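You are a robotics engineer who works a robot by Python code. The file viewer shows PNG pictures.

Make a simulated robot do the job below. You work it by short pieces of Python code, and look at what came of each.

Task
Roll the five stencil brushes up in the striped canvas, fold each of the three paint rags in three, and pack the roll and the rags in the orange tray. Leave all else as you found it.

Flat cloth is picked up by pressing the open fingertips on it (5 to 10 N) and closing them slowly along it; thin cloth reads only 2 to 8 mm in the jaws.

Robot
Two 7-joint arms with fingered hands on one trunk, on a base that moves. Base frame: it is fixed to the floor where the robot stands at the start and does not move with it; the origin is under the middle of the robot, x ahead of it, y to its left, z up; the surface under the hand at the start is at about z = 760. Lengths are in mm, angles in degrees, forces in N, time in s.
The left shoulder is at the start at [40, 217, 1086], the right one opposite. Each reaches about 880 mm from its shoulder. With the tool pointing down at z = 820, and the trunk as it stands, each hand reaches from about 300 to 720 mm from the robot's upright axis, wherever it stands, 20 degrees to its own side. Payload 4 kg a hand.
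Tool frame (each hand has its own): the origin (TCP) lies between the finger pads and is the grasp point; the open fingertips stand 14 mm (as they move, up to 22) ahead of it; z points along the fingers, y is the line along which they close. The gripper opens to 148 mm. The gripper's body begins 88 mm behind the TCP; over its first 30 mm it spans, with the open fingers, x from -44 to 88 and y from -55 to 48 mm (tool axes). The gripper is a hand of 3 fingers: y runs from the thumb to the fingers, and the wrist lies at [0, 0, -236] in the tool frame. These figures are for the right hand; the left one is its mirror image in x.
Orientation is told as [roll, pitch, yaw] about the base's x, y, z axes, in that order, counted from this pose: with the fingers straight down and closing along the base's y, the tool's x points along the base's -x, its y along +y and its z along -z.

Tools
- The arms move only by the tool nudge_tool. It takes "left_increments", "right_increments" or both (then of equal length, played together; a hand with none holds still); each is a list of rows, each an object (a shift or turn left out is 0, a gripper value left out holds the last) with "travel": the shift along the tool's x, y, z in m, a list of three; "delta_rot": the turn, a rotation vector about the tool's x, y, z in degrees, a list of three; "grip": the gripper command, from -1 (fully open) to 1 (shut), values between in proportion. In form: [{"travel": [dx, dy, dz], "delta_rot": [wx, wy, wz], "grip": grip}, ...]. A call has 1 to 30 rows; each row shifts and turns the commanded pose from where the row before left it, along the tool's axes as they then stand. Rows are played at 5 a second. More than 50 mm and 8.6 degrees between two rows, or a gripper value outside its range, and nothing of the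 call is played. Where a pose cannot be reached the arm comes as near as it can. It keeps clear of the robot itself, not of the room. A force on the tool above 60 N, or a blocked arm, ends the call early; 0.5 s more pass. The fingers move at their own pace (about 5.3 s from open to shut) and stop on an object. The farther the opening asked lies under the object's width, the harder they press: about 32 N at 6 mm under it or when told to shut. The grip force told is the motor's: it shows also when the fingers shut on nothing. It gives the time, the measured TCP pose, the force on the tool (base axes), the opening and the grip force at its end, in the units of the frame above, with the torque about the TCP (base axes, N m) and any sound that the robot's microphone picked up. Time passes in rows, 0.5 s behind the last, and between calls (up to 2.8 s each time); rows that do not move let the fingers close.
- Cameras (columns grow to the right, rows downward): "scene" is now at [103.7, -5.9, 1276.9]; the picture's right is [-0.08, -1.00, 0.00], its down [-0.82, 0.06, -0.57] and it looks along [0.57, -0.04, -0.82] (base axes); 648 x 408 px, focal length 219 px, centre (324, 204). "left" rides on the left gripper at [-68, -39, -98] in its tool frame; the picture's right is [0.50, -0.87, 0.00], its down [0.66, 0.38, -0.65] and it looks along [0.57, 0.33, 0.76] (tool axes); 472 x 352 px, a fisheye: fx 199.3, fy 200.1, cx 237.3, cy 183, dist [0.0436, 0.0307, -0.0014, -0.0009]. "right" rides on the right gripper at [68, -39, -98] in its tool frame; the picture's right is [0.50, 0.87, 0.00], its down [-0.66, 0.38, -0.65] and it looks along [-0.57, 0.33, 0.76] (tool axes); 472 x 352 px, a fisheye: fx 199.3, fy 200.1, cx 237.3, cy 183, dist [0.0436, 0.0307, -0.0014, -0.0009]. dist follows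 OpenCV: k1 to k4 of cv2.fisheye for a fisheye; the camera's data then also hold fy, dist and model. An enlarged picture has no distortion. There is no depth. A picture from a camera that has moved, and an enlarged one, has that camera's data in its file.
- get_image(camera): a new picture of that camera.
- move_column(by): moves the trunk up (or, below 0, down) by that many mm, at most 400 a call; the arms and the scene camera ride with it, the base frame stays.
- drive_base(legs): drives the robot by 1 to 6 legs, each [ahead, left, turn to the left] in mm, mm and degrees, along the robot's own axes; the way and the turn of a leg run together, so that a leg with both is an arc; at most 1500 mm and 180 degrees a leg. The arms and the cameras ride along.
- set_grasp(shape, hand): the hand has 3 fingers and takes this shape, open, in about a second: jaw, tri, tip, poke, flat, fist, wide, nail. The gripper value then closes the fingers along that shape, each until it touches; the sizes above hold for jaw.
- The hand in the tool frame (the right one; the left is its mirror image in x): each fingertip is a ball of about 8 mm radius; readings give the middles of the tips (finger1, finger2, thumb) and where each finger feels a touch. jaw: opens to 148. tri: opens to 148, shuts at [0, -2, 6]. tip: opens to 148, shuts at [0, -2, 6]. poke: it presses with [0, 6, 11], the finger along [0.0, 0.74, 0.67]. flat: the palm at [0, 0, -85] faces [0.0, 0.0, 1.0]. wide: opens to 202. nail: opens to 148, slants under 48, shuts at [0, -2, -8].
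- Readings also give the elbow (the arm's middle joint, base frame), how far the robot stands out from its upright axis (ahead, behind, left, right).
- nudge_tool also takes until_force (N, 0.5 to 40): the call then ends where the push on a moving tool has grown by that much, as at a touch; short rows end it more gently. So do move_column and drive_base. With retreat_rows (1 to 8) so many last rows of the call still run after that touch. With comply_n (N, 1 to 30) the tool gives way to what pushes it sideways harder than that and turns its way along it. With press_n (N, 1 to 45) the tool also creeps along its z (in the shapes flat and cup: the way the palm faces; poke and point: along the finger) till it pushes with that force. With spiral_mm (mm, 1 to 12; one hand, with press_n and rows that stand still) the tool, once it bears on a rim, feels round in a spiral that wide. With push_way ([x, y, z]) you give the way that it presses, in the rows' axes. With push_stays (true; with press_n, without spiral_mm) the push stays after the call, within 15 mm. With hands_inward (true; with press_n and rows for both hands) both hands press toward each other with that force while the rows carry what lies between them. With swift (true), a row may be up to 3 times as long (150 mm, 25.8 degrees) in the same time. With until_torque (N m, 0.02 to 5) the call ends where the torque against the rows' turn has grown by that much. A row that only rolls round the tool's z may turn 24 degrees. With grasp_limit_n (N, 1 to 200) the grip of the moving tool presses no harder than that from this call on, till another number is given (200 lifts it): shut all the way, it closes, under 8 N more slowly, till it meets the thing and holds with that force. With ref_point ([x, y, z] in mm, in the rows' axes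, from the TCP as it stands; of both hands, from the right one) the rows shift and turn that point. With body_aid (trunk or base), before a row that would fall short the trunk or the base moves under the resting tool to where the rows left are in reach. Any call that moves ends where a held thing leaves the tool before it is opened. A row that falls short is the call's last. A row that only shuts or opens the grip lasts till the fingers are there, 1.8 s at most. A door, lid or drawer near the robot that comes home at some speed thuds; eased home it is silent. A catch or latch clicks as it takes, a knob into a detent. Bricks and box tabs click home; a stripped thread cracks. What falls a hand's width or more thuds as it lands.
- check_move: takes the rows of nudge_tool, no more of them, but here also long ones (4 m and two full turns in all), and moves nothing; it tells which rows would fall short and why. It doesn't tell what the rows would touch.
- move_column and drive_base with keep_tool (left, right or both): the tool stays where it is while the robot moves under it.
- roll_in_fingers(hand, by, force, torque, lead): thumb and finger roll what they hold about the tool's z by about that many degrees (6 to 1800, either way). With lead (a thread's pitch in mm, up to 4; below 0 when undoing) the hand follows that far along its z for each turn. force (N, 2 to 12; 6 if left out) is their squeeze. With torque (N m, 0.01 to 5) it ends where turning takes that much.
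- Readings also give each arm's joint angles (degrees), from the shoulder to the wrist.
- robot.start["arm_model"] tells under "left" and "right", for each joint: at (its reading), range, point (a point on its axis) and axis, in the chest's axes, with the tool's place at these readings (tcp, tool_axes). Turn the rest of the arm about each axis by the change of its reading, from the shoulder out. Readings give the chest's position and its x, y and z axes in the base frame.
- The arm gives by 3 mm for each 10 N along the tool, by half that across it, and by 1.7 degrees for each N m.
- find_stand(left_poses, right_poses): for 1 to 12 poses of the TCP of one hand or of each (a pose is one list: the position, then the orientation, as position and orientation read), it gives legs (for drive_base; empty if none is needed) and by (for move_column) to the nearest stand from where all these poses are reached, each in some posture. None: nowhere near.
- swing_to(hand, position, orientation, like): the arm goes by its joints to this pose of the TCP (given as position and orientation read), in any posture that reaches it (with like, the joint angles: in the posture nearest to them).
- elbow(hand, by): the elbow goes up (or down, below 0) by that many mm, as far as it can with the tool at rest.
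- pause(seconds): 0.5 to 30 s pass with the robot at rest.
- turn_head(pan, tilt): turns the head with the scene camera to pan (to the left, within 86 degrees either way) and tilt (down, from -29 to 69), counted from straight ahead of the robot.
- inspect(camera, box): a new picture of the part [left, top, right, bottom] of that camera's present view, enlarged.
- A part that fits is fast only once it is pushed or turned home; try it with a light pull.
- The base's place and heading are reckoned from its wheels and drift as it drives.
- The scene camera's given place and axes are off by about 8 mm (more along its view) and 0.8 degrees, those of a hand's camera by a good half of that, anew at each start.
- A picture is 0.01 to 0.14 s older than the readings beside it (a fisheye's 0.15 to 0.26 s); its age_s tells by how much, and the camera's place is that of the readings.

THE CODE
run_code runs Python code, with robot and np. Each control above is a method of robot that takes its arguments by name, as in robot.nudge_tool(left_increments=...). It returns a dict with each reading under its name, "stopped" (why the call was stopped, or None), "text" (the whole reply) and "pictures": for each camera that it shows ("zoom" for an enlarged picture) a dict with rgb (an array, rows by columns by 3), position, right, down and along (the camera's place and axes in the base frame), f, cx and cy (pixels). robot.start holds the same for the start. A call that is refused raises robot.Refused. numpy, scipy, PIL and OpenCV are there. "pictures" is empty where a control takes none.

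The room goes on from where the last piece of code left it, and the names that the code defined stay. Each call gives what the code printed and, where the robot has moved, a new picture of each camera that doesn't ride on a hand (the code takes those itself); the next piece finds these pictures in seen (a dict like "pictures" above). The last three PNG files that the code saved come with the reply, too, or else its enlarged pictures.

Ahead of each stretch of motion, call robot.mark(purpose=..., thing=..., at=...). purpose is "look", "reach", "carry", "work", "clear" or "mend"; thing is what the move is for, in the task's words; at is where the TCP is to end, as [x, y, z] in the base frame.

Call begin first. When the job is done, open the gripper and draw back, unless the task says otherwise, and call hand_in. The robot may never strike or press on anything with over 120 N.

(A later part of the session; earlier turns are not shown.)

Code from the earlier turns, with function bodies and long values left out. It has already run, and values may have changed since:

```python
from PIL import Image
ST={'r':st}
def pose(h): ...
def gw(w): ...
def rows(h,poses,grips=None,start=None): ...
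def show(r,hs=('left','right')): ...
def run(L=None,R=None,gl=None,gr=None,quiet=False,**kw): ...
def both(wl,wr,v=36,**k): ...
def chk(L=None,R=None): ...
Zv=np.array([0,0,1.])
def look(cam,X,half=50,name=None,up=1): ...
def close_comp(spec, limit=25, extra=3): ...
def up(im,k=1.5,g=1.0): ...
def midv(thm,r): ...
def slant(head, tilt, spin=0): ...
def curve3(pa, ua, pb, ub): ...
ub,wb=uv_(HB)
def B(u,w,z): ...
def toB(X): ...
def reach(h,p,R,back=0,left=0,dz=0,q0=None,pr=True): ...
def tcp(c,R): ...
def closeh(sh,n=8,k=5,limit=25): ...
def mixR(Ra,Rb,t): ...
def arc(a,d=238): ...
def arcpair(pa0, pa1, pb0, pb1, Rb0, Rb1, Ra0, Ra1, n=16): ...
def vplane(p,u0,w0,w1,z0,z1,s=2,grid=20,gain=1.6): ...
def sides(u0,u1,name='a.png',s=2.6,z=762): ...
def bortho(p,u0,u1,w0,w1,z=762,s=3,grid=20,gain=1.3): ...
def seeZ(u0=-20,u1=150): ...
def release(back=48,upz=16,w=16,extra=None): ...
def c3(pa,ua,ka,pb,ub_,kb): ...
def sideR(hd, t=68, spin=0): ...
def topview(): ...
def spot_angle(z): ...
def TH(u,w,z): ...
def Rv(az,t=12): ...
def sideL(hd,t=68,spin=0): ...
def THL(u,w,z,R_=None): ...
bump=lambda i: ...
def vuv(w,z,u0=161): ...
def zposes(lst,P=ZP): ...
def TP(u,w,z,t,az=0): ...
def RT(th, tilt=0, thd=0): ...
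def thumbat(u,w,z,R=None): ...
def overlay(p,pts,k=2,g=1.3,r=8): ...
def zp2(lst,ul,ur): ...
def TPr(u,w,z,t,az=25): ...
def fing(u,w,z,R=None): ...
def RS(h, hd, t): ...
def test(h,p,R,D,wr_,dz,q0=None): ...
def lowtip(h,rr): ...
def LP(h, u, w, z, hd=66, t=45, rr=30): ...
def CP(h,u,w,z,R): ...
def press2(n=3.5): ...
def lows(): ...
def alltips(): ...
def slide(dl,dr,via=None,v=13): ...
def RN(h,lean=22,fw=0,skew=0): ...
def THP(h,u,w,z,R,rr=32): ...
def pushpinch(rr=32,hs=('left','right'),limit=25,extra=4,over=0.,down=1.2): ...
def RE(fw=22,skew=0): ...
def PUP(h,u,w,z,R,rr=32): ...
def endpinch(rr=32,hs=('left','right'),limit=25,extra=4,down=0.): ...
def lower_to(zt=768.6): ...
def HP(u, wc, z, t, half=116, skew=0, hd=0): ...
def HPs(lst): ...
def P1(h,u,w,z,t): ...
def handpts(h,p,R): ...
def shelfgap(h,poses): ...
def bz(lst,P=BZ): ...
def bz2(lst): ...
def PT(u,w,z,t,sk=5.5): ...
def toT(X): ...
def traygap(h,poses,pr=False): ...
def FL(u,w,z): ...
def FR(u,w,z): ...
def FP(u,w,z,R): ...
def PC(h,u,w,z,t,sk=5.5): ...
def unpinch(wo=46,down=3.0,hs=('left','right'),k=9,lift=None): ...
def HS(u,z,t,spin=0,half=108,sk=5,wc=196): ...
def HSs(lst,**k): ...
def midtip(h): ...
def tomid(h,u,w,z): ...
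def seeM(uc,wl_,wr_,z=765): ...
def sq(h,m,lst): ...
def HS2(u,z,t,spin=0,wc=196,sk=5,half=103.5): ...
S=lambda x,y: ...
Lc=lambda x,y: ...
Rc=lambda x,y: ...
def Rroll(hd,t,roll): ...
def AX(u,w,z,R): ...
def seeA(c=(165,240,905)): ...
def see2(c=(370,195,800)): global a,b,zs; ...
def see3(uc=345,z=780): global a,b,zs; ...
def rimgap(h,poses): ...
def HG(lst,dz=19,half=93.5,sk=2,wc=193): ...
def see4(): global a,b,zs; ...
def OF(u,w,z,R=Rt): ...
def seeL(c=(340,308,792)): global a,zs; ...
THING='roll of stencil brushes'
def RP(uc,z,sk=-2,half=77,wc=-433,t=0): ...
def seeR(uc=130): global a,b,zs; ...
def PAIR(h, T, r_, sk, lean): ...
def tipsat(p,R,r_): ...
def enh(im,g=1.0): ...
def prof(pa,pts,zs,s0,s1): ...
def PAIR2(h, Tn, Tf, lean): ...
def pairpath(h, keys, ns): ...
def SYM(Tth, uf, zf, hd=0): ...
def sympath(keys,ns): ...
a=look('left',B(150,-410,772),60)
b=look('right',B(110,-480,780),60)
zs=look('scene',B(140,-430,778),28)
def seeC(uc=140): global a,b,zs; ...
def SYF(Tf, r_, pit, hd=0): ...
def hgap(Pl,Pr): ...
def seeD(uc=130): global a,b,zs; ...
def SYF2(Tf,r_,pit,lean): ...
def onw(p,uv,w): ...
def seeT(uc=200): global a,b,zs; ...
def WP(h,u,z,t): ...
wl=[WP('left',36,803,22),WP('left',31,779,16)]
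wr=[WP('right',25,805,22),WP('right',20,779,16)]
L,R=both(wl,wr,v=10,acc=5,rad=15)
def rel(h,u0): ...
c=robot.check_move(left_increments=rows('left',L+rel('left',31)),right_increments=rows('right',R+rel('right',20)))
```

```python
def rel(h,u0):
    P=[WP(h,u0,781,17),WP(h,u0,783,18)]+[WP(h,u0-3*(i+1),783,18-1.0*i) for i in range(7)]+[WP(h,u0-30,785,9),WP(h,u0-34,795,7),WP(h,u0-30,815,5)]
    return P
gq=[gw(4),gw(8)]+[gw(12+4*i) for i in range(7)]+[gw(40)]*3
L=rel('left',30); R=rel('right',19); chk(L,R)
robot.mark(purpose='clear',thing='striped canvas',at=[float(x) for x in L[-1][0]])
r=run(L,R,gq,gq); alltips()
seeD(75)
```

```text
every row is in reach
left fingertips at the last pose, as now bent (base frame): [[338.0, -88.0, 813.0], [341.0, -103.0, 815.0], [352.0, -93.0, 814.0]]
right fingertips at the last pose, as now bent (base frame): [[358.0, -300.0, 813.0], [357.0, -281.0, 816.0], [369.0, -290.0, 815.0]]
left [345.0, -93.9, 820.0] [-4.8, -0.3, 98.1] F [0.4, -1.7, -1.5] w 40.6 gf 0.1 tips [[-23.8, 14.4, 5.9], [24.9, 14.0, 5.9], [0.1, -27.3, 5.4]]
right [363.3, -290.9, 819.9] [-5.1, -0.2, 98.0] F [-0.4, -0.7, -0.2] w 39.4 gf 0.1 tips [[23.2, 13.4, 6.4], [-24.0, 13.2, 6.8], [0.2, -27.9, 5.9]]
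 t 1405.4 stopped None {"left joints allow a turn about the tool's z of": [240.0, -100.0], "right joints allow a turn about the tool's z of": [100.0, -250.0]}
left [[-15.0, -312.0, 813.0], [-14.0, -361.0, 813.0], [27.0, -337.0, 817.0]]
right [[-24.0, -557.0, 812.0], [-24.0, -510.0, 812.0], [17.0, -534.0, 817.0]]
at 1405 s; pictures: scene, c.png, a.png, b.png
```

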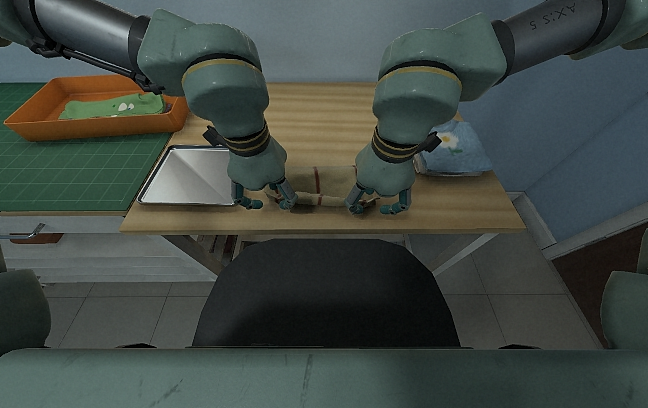

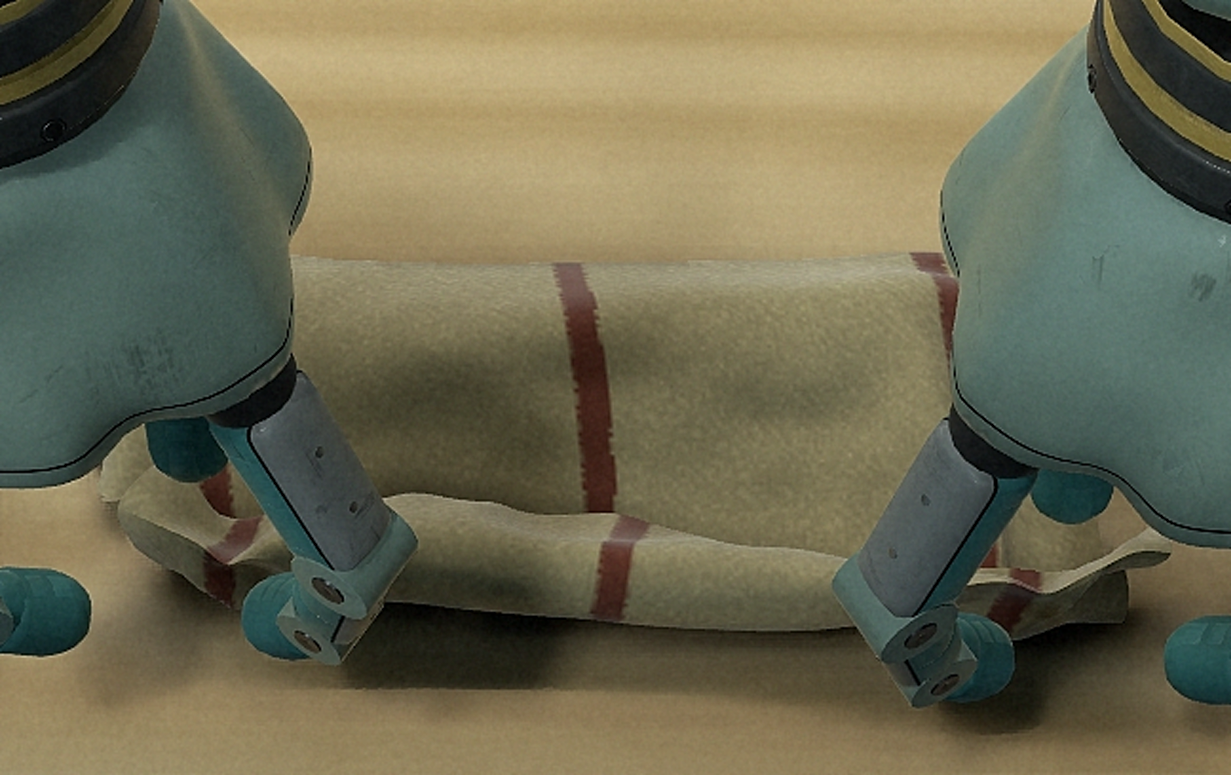

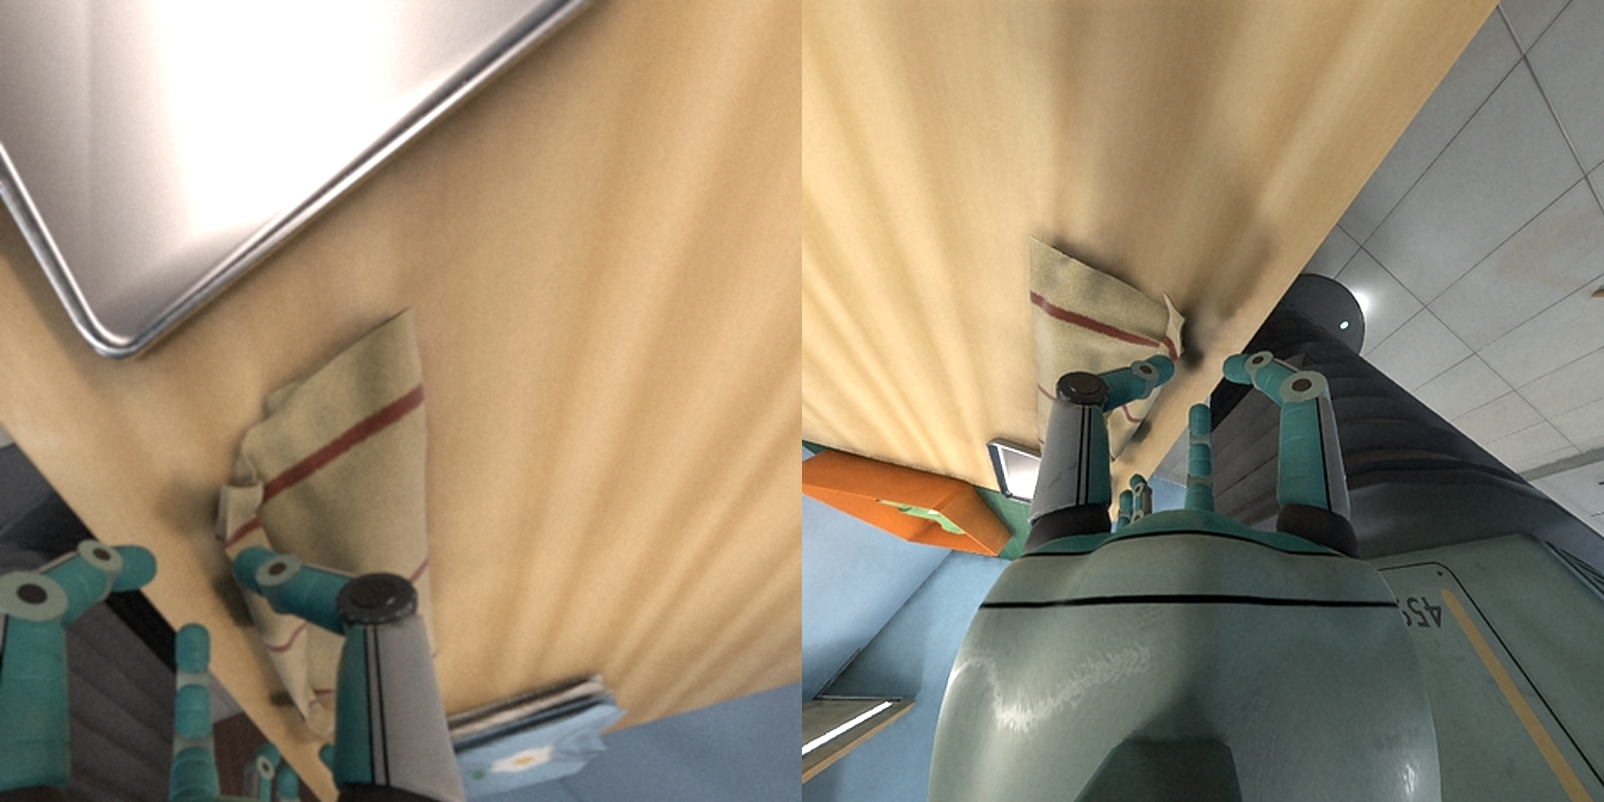

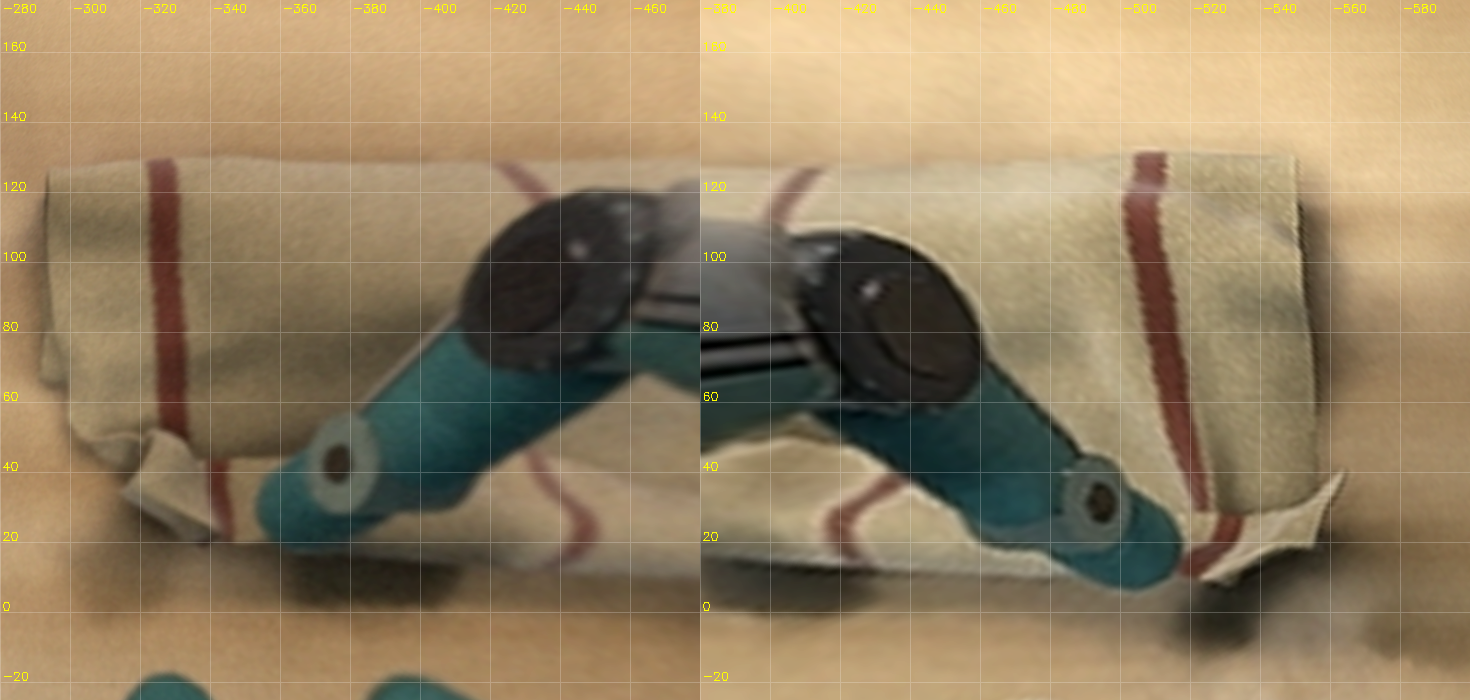

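```python
def TH(u,w,z,t=-22,r_=28):
    R=RT(0,t,0); return (B(u,w,z)-R@np.array([0,-r_,6.]),R)
print(tipsat(*TH(56,-358,778),28))
wl=[TH(58,-356,806),TH(56,-356,779),TH(42,-356,774.5),TH(-38,-356,774.5),TH(-42,-356,800)]
wr=[TH(52,-514,806),TH(48,-514,778),TH(34,-514,774.5),TH(-44,-514,774.5),TH(-48,-514,800)]
L,R=both(wl,wr,v=12,acc=6,rad=7); print(len(L),hgap(L,R)); chk(L,R)
robot.mark(purpose='work',thing='striped canvas (lay the tail end flat)',at=[float(x) for x in L[-1][0]])
r=run(L,R); alltips()
seeD(60)
```

```text
[[17.0, -382.0, 794.0], [17.0, -334.0, 794.0], [56.0, -358.0, 778.0]]
26 [77, 74, 71, 68, 64, 61, 57, 54, 51, 47, 44, 40, 39, 39, 39, 38, 38, 38, 38, 38, 38, 38, 38, 38, 38, 38]
every row is in reach
left fingertips at the last pose, as now bent (base frame): [[265.0, -101.0, 816.0], [273.0, -150.0, 816.0], [307.0, -119.0, 800.0]]
right fingertips at the last pose, as now bent (base frame): [[289.0, -306.0, 816.0], [282.0, -259.0, 816.0], [324.0, -277.0, 800.0]]
left [283.7, -122.9, 816.2] [22.0, -0.2, 98.3] F [1.5, -2.6, -1.1] w 40.8 gf 0.1 tips [[-23.8, 14.4, 5.9], [24.9, 14.0, 5.9], [0.1, -27.3, 5.4]]
right [301.5, -280.5, 815.6] [21.8, 0.0, 98.4] F [-0.2, 0.0, -2.5] w 39.4 gf 0.0 tips [[23.2, 13.4, 6.4], [-24.0, 13.2, 6.8], [0.2, -27.9, 5.9]]
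 t 1411.0 stopped None {"left joints allow a turn about the tool's z of": [230.0, -140.0], "right joints allow a turn about the tool's z of": [140.0, -230.0]}
left [[-81.0, -332.0, 816.0], [-81.0, -381.0, 816.0], [-42.0, -356.0, 801.0]]
right [[-86.0, -538.0, 815.0], [-86.0, -491.0, 814.0], [-47.0, -515.0, 800.0]]
at 1412 s; pictures: scene, c.png, a.png, b.png
```

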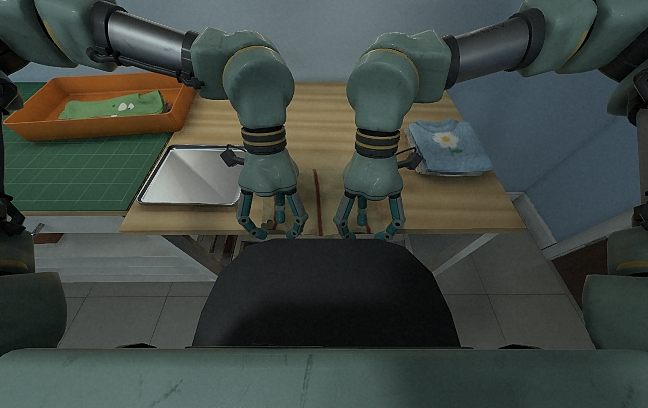

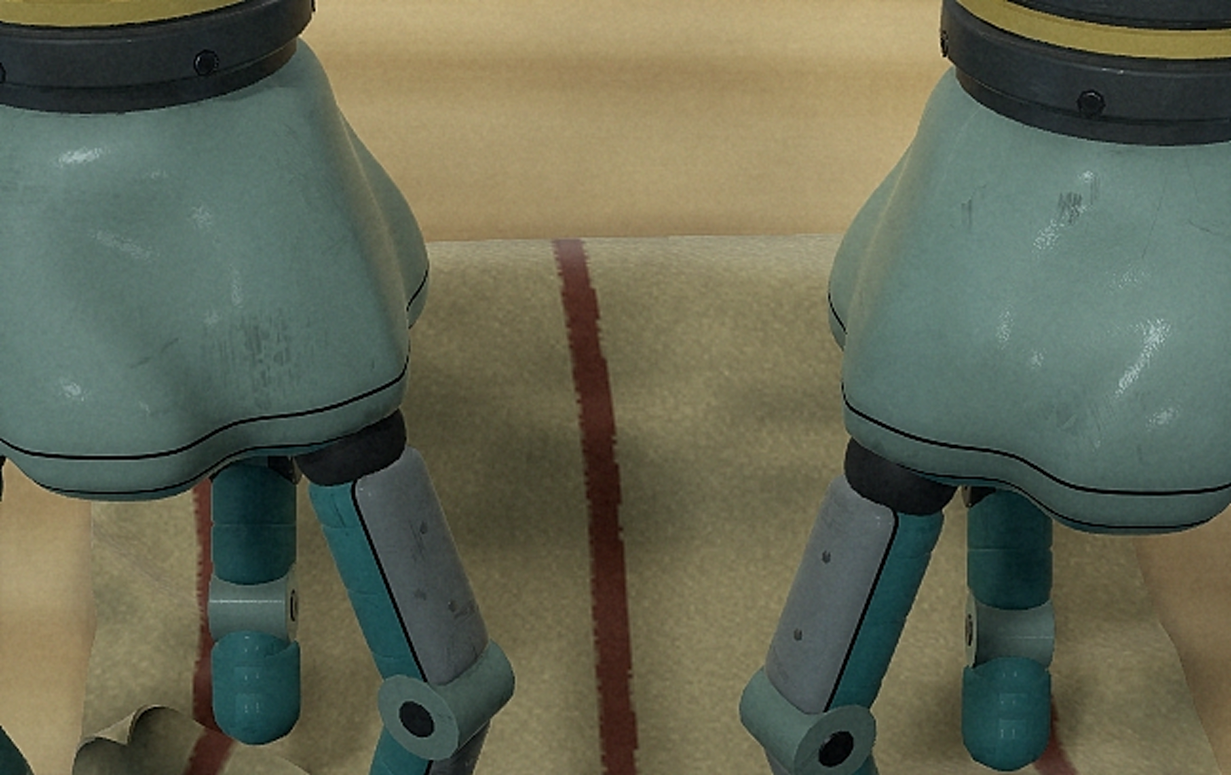

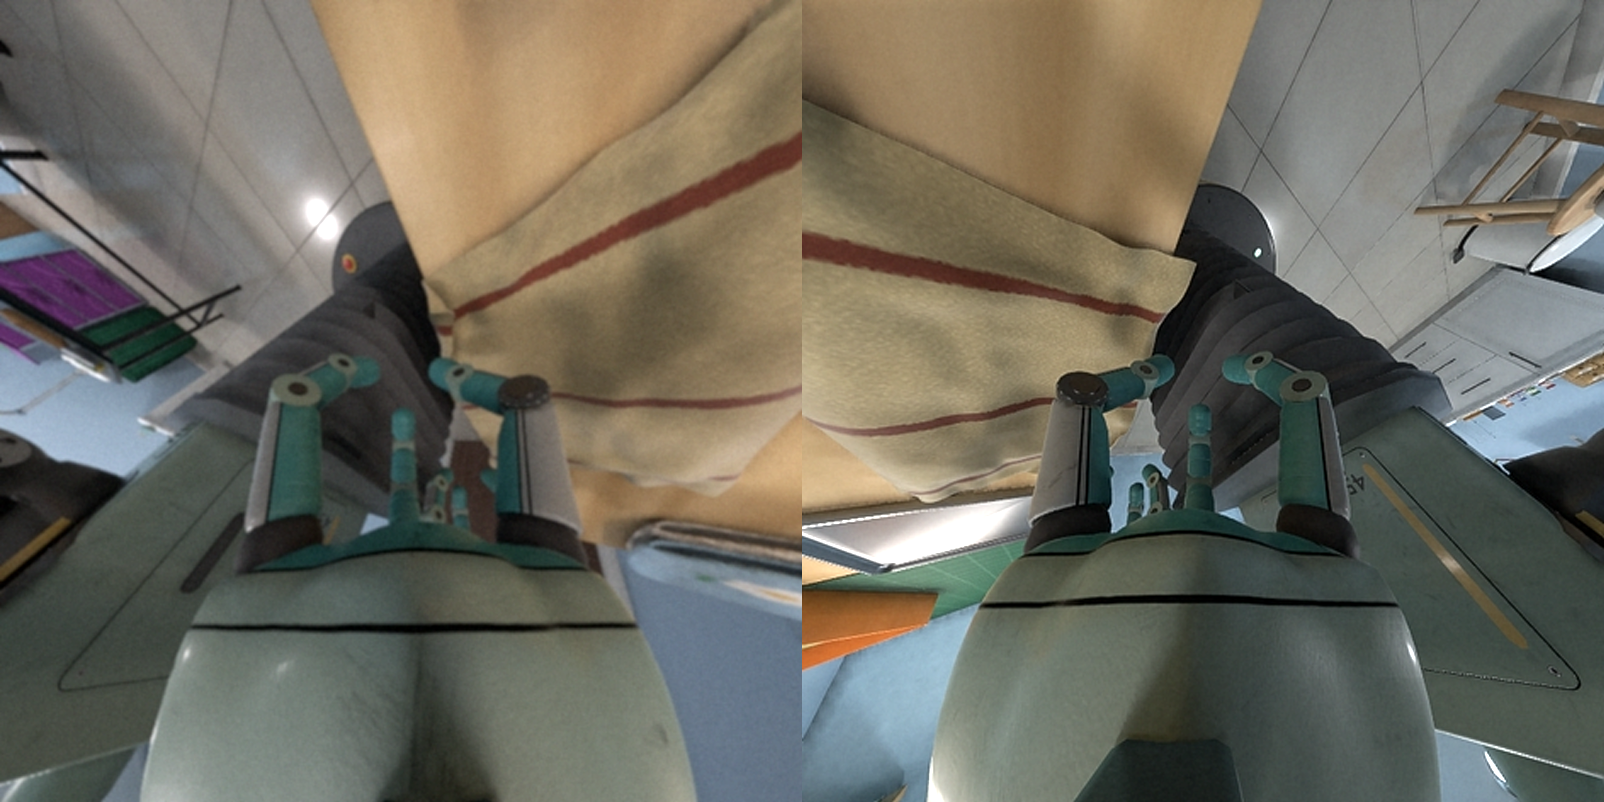

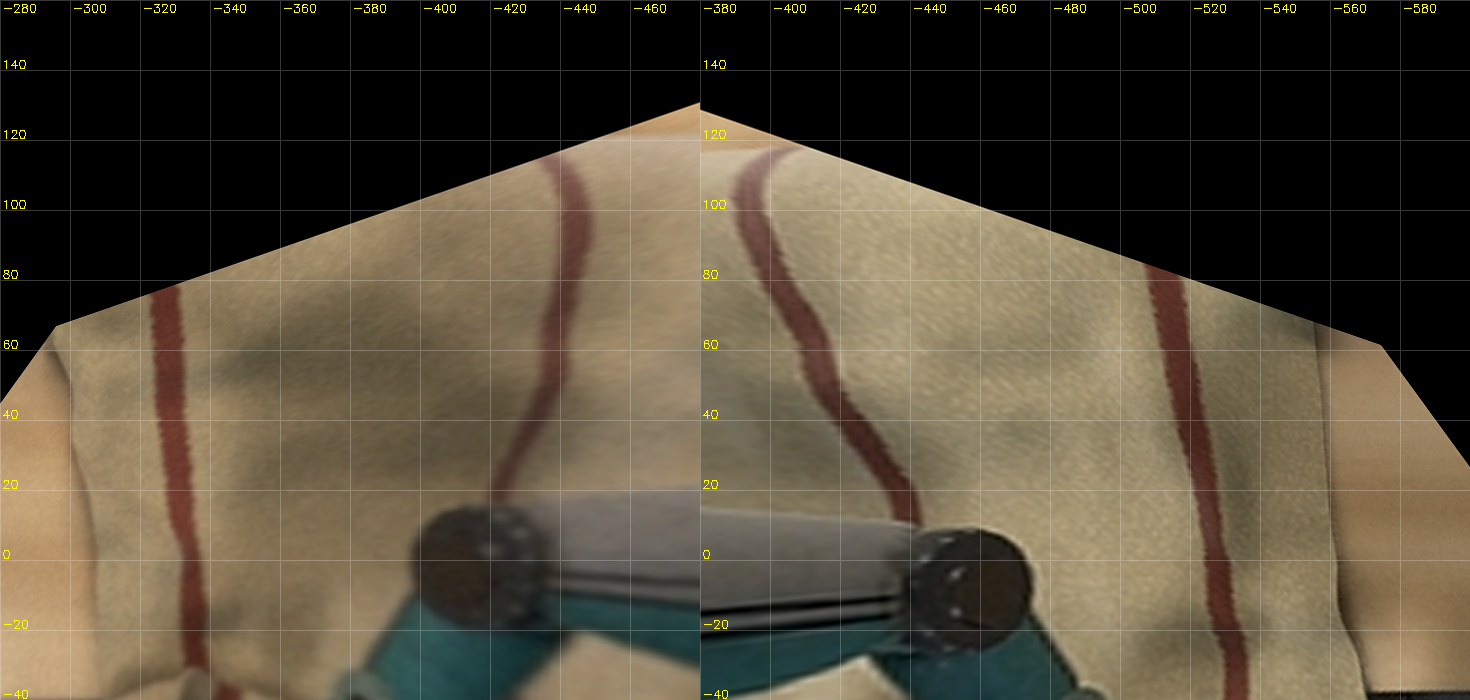

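```python
hl,rl=PAIR2('left',(52,-313,822),(124,-313,822),15); hr,rr=PAIR2('right',(62,-541,822),(130,-541,822),8)
pl,Rl=pose('left'); pr,Rr=pose('right')
L,R=both([(pl+Zv*22+ub*25,mixR(Rl,hl[1],0.2)),hl],[(pr+Zv*22+ub*25,mixR(Rr,hr[1],0.2)),hr],v=20,acc=8,rad=25); print(len(L),hgap(L,R)); chk(L,R)
robot.mark(purpose='reach',thing=THING,at=[float(x) for x in hl[0]])
r=run(L,R,gw(2*rl-16),gw(2*rr-16)); alltips()
def seeE(uc=70):
    global zs,a,b
    zs=look('scene',B(uc,-433,770),52); Image.fromarray(up(zs['rgb'],1.9,1.45)).save('c.png')
    a=look('left',B(uc,-340,770),90); b=look('right',B(uc,-520,770),90)
    Image.fromarray(np.hstack([up(a['rgb'],1.7,1.3),up(b['rgb'],1.7,1.3)])).save('a.png')
    Image.fromarray(np.hstack([bortho(a,uc-120,uc+80,-460,-260,z=766,s=3.5,gain=1.3),bortho(b,uc-120,uc+80,-610,-410,z=766,s=3.5,gain=1.3)])).save('b.png')
seeE()
```

```text
12 [35, 25, 14, 10, 11, 14, 16, 20, 25, 32, 37, 39]
every row is in reach
left fingertips at the last pose, as now bent (base frame): [[423.0, -11.0, 835.0], [404.0, -55.0, 824.0], [453.0, -47.0, 824.0]]
right fingertips at the last pose, as now bent (base frame): [[477.0, -328.0, 829.0], [447.0, -291.0, 823.0], [495.0, -284.0, 823.0]]
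left [427.4, -39.3, 833.8] [7.7, -12.9, 67.7] F [-0.2, -1.5, -0.6] w 67.0 gf 0.2 tips [[-36.6, 21.2, 7.2], [36.5, 20.6, 6.3], [0.1, -41.0, 6.0]]
right [473.3, -300.9, 830.5] [4.3, 7.1, 128.7] F [-0.4, -0.4, -0.8] w 62.0 gf 0.0 tips [[34.3, 20.0, 5.5], [-34.1, 20.6, 7.4], [-0.5, -38.5, 5.8]]
 t 1414.6 stopped None {"left joints allow a turn about the tool's z of": [180.0, -160.0], "right joints allow a turn about the tool's z of": [160.0, -180.0]}
left [[88.0, -252.0, 838.0], [53.0, -313.0, 822.0], [124.0, -312.0, 823.0]]
right [[96.0, -600.0, 831.0], [61.0, -542.0, 820.0], [129.0, -541.0, 822.0]]
at 1415 s; pictures: scene, c.png, a.png, b.png
```

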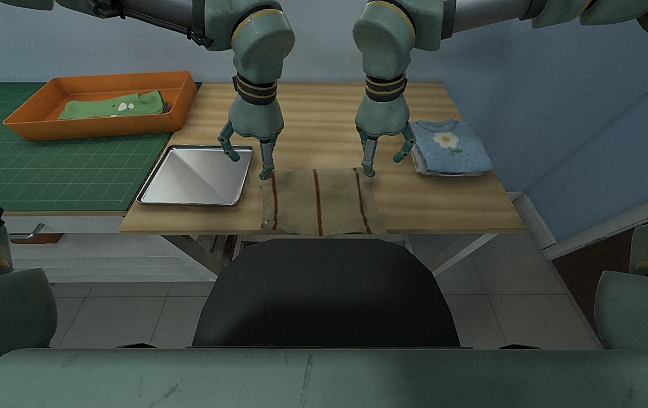

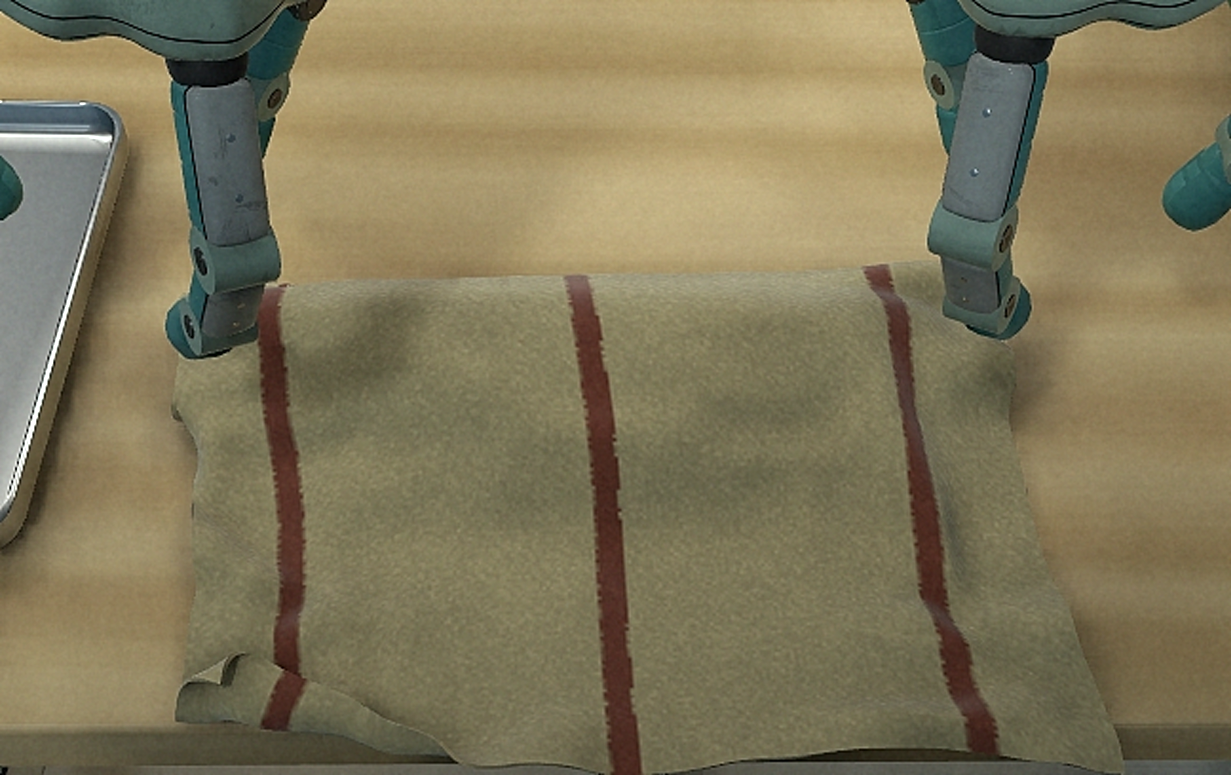

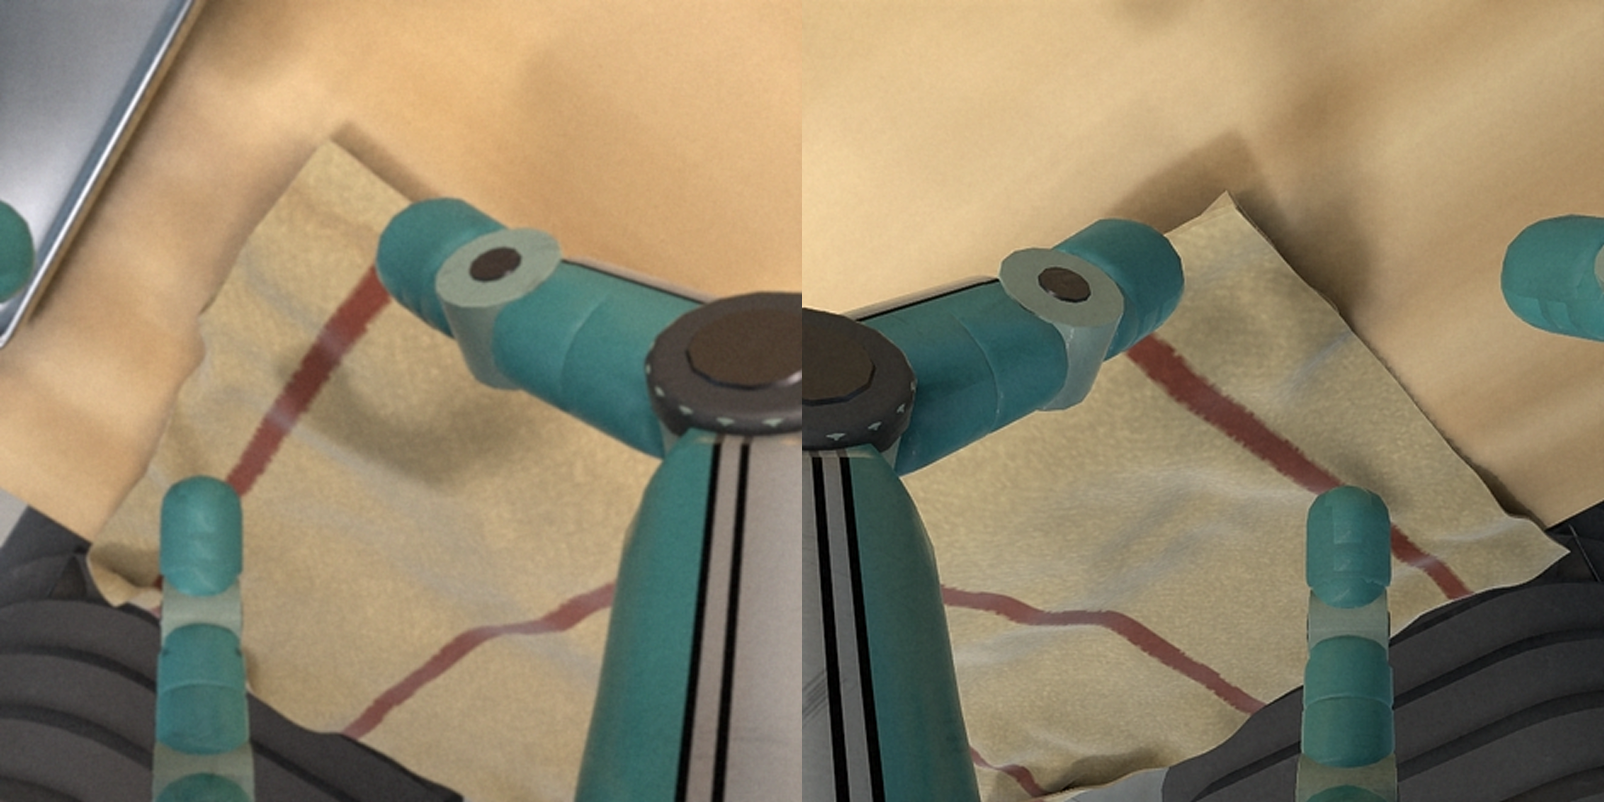

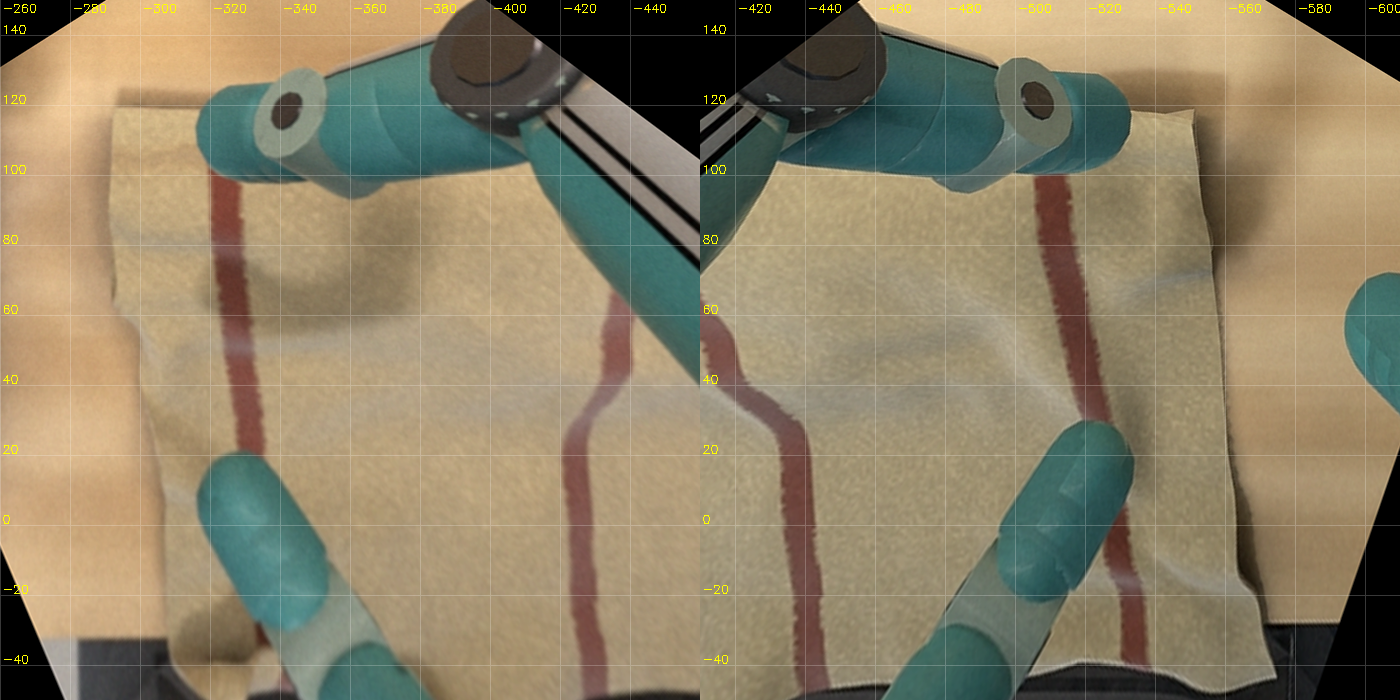

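```python
dl,rl=PAIR2('left',(52,-314,771.5),(123,-314,771.5),15); dr,rr=PAIR2('right',(60,-539,771.5),(124,-539,771.5),8)
robot.mark(purpose='reach',thing=THING,at=[float(x) for x in dl[0]])
ul,_=PAIR2('left',(52,-314,783),(123,-314,783),15); ur,_=PAIR2('right',(60,-539,783),(124,-539,783),8)
L,R=both([ul],[ur],v=10,acc=5,vend=0.3); r=run(L,R,gw(2*rl-16),gw(2*rr-16),quiet=True)
L,R=both([dl],[dr],v=3,acc=3); r=run(L,R,until_force=7); alltips()
r=robot.nudge_tool(left_increments=[{'travel':[0,0,0.0005]},{},{},{}],right_increments=[{'travel':[0,0,0.0005]},{},{},{}],press_n=6); ST['r']=r; show(r); alltips()
seeE()
```

```text
left [426.6, -40.9, 783.2] [7.3, -13.1, 67.3] F [0.7, -2.3, -0.1] w 66.8 gf 0.0 tips [[-35.0, 21.5, 5.9], [36.5, 20.6, 6.3], [0.1, -41.0, 6.0]]
right [468.6, -298.4, 779.8] [3.9, 7.3, 128.6] F [-0.3, -0.7, -0.1] w 57.6 gf 0.1 tips [[31.6, 17.7, 5.7], [-31.6, 18.6, 6.3], [-0.3, -37.2, 5.5]]
 t 1418.0 stopped None {"left joints allow a turn about the tool's z of": [190.0, -190.0], "right joints allow a turn about the tool's z of": [180.0, -190.0]}
left [[87.0, -255.0, 788.0], [51.0, -315.0, 771.0], [123.0, -314.0, 772.0]]
right [[92.0, -593.0, 779.0], [60.0, -540.0, 771.0], [124.0, -539.0, 772.0]]
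left [426.3, -41.0, 781.5] [7.2, -12.8, 67.3] F [-0.1, -3.5, 6.0] w 66.8 gf 0.0 tips [[-35.0, 21.5, 5.9], [36.1, 20.5, 6.5], [0.1, -41.0, 6.0]]
right [468.6, -298.7, 777.7] [3.8, 6.9, 128.6] F [-1.6, 1.0, 6.1] w 58.0 gf 0.1 tips [[31.6, 17.7, 5.7], [-31.5, 19.2, 4.8], [-0.1, -36.3, 6.2]]
 t 1419.3 stopped None {'left_mean force': [0.64, -3.37, 5.02], 'left_touch': [None, [37.6, 16.2, 15.4], [4.9, -45.0, 14.6]], 'right_mean force': [-0.93, 0.06, 5.43], 'right_touch': [None, [-33.7, 13.5, 15.0], [-5.6, -39.0, 15.1]], "left joints allow a turn about the tool's z of": [190.0, -190.0], "right joints allow a turn about the tool's z of": [180.0, -190.0]}
left [[86.0, -255.0, 786.0], [51.0, -314.0, 770.0], [123.0, -314.0, 771.0]]
right [[92.0, -594.0, 777.0], [59.0, -540.0, 770.0], [123.0, -540.0, 769.0]]
at 1419 s; pictures: scene, c.png, a.png, b.png
```

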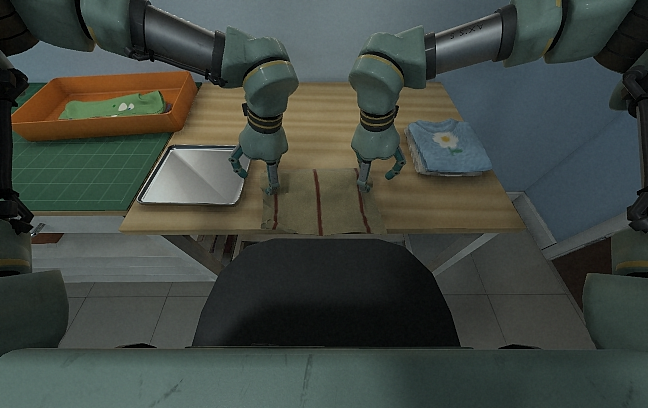

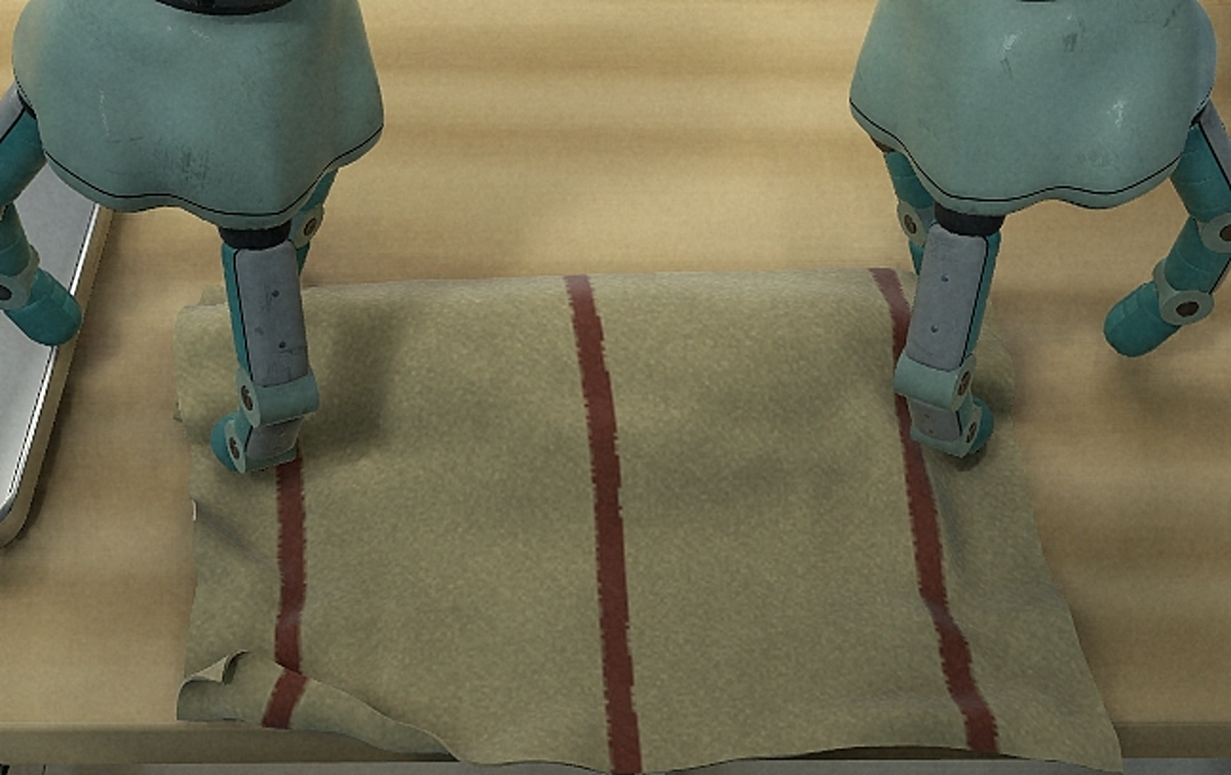

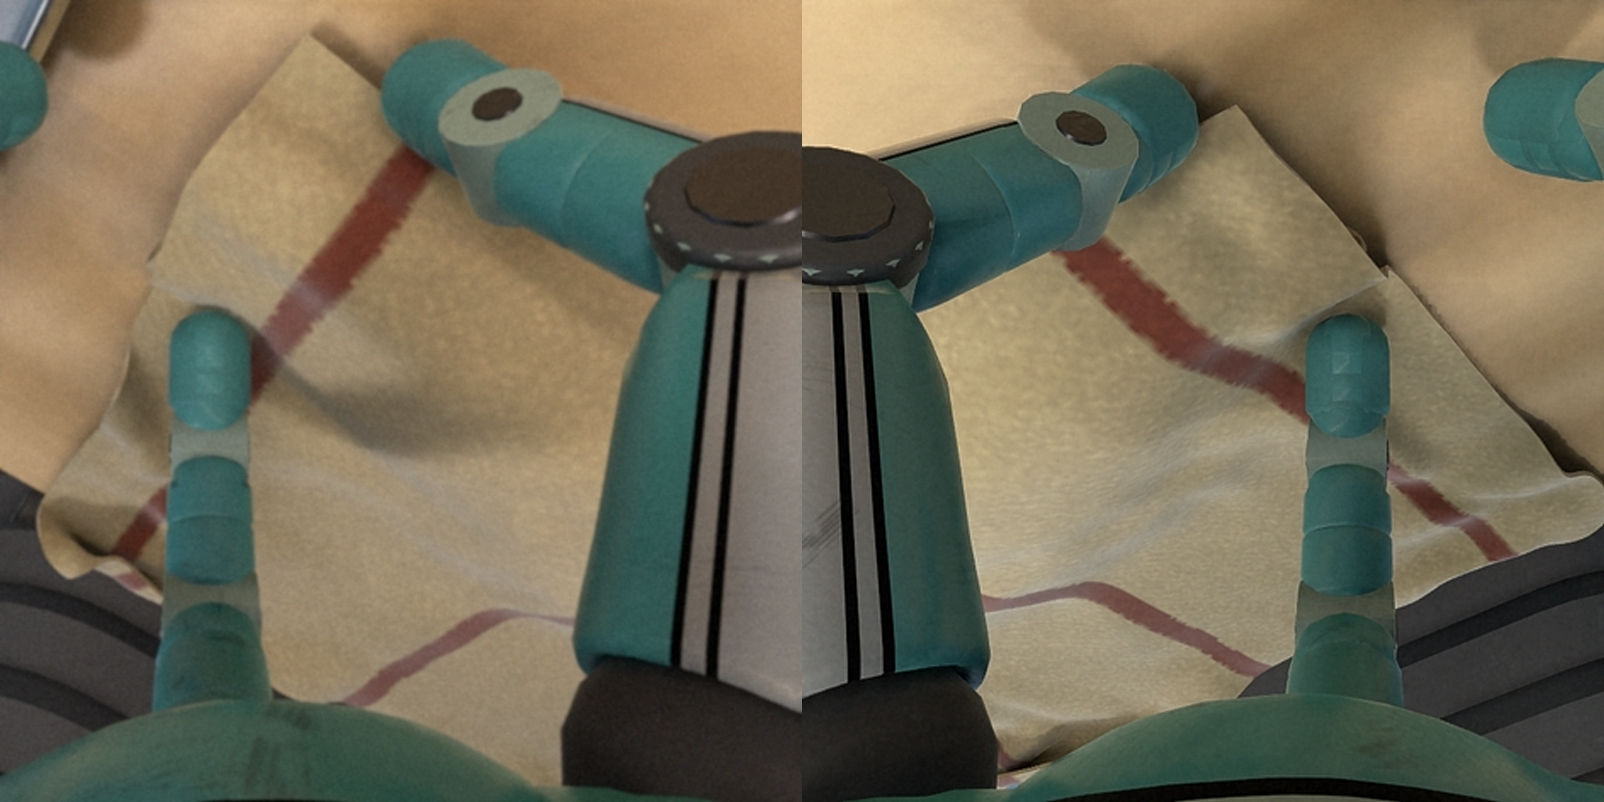

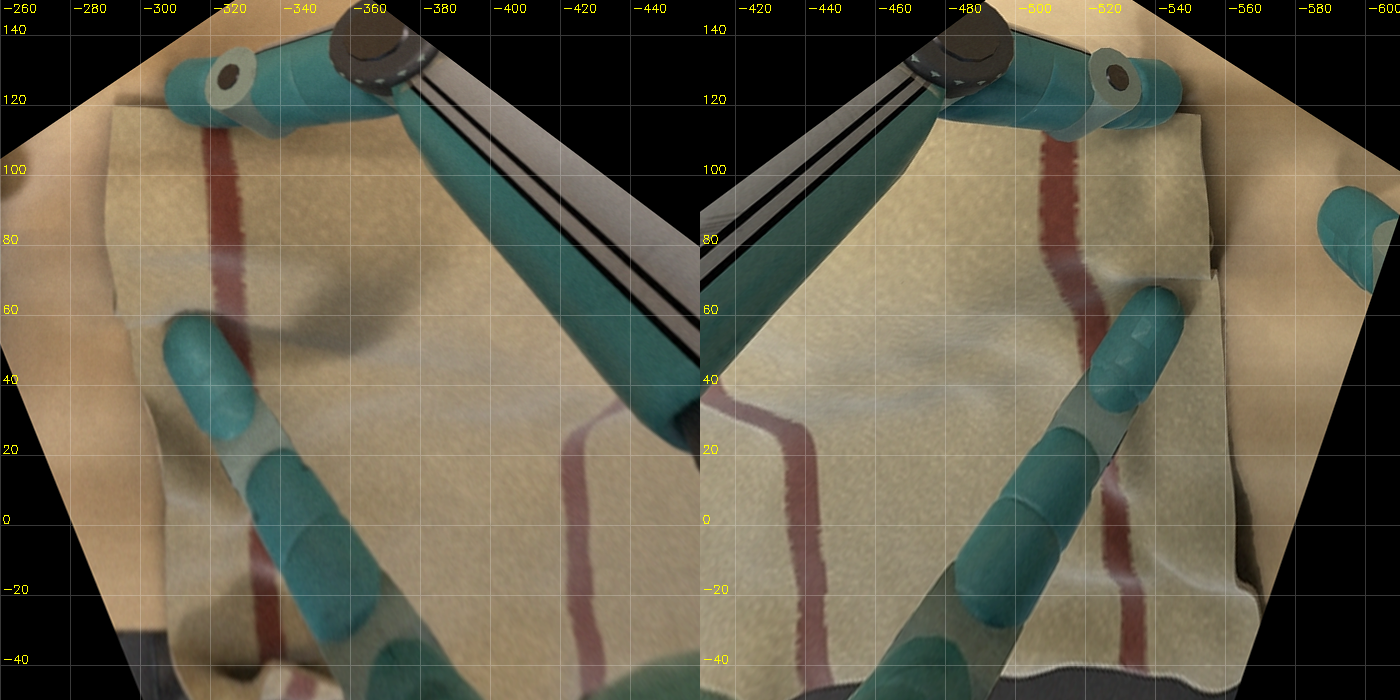

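```python
robot.mark(purpose='reach',thing=THING,at=[float(x) for x in pose('left')[0]])
r=close_comp({'left':((0.433,-0.25),41),'right':((-0.433,-0.25),37)}); alltips()
seeE()
```

```text
left [429.7, -57.0, 777.4] [7.1, -13.1, 67.3] F [1.3, -3.9, 5.0] w 0.0 gf 25.2 tips [[-5.1, 5.3, 7.4], [10.1, 8.6, 5.9], [0.3, -5.4, 5.9]]
right [467.5, -284.3, 776.1] [3.7, 7.0, 128.5] F [0.2, 0.5, 6.5] w 0.0 gf 24.8 tips [[3.8, 3.6, 6.3], [-10.3, 8.8, 4.6], [-0.1, -5.6, 5.3]]
 t 1422.9 stopped None {'left_mean force': [0.87, -2.64, 6.62], 'left_touch': [None, None, [5.5, -7.0, 14.0]], 'right_mean force': [0.58, 0.13, 7.49], "left joints allow a turn about the tool's z of": [190.0, -180.0], "right joints allow a turn about the tool's z of": [180.0, -190.0]}
left [[86.0, -303.0, 772.0], [76.0, -315.0, 770.0], [93.0, -314.0, 771.0]]
right [[92.0, -548.0, 771.0], [80.0, -539.0, 771.0], [98.0, -540.0, 770.0]]
at 1425 s; pictures: scene, c.png, a.png, b.png
```

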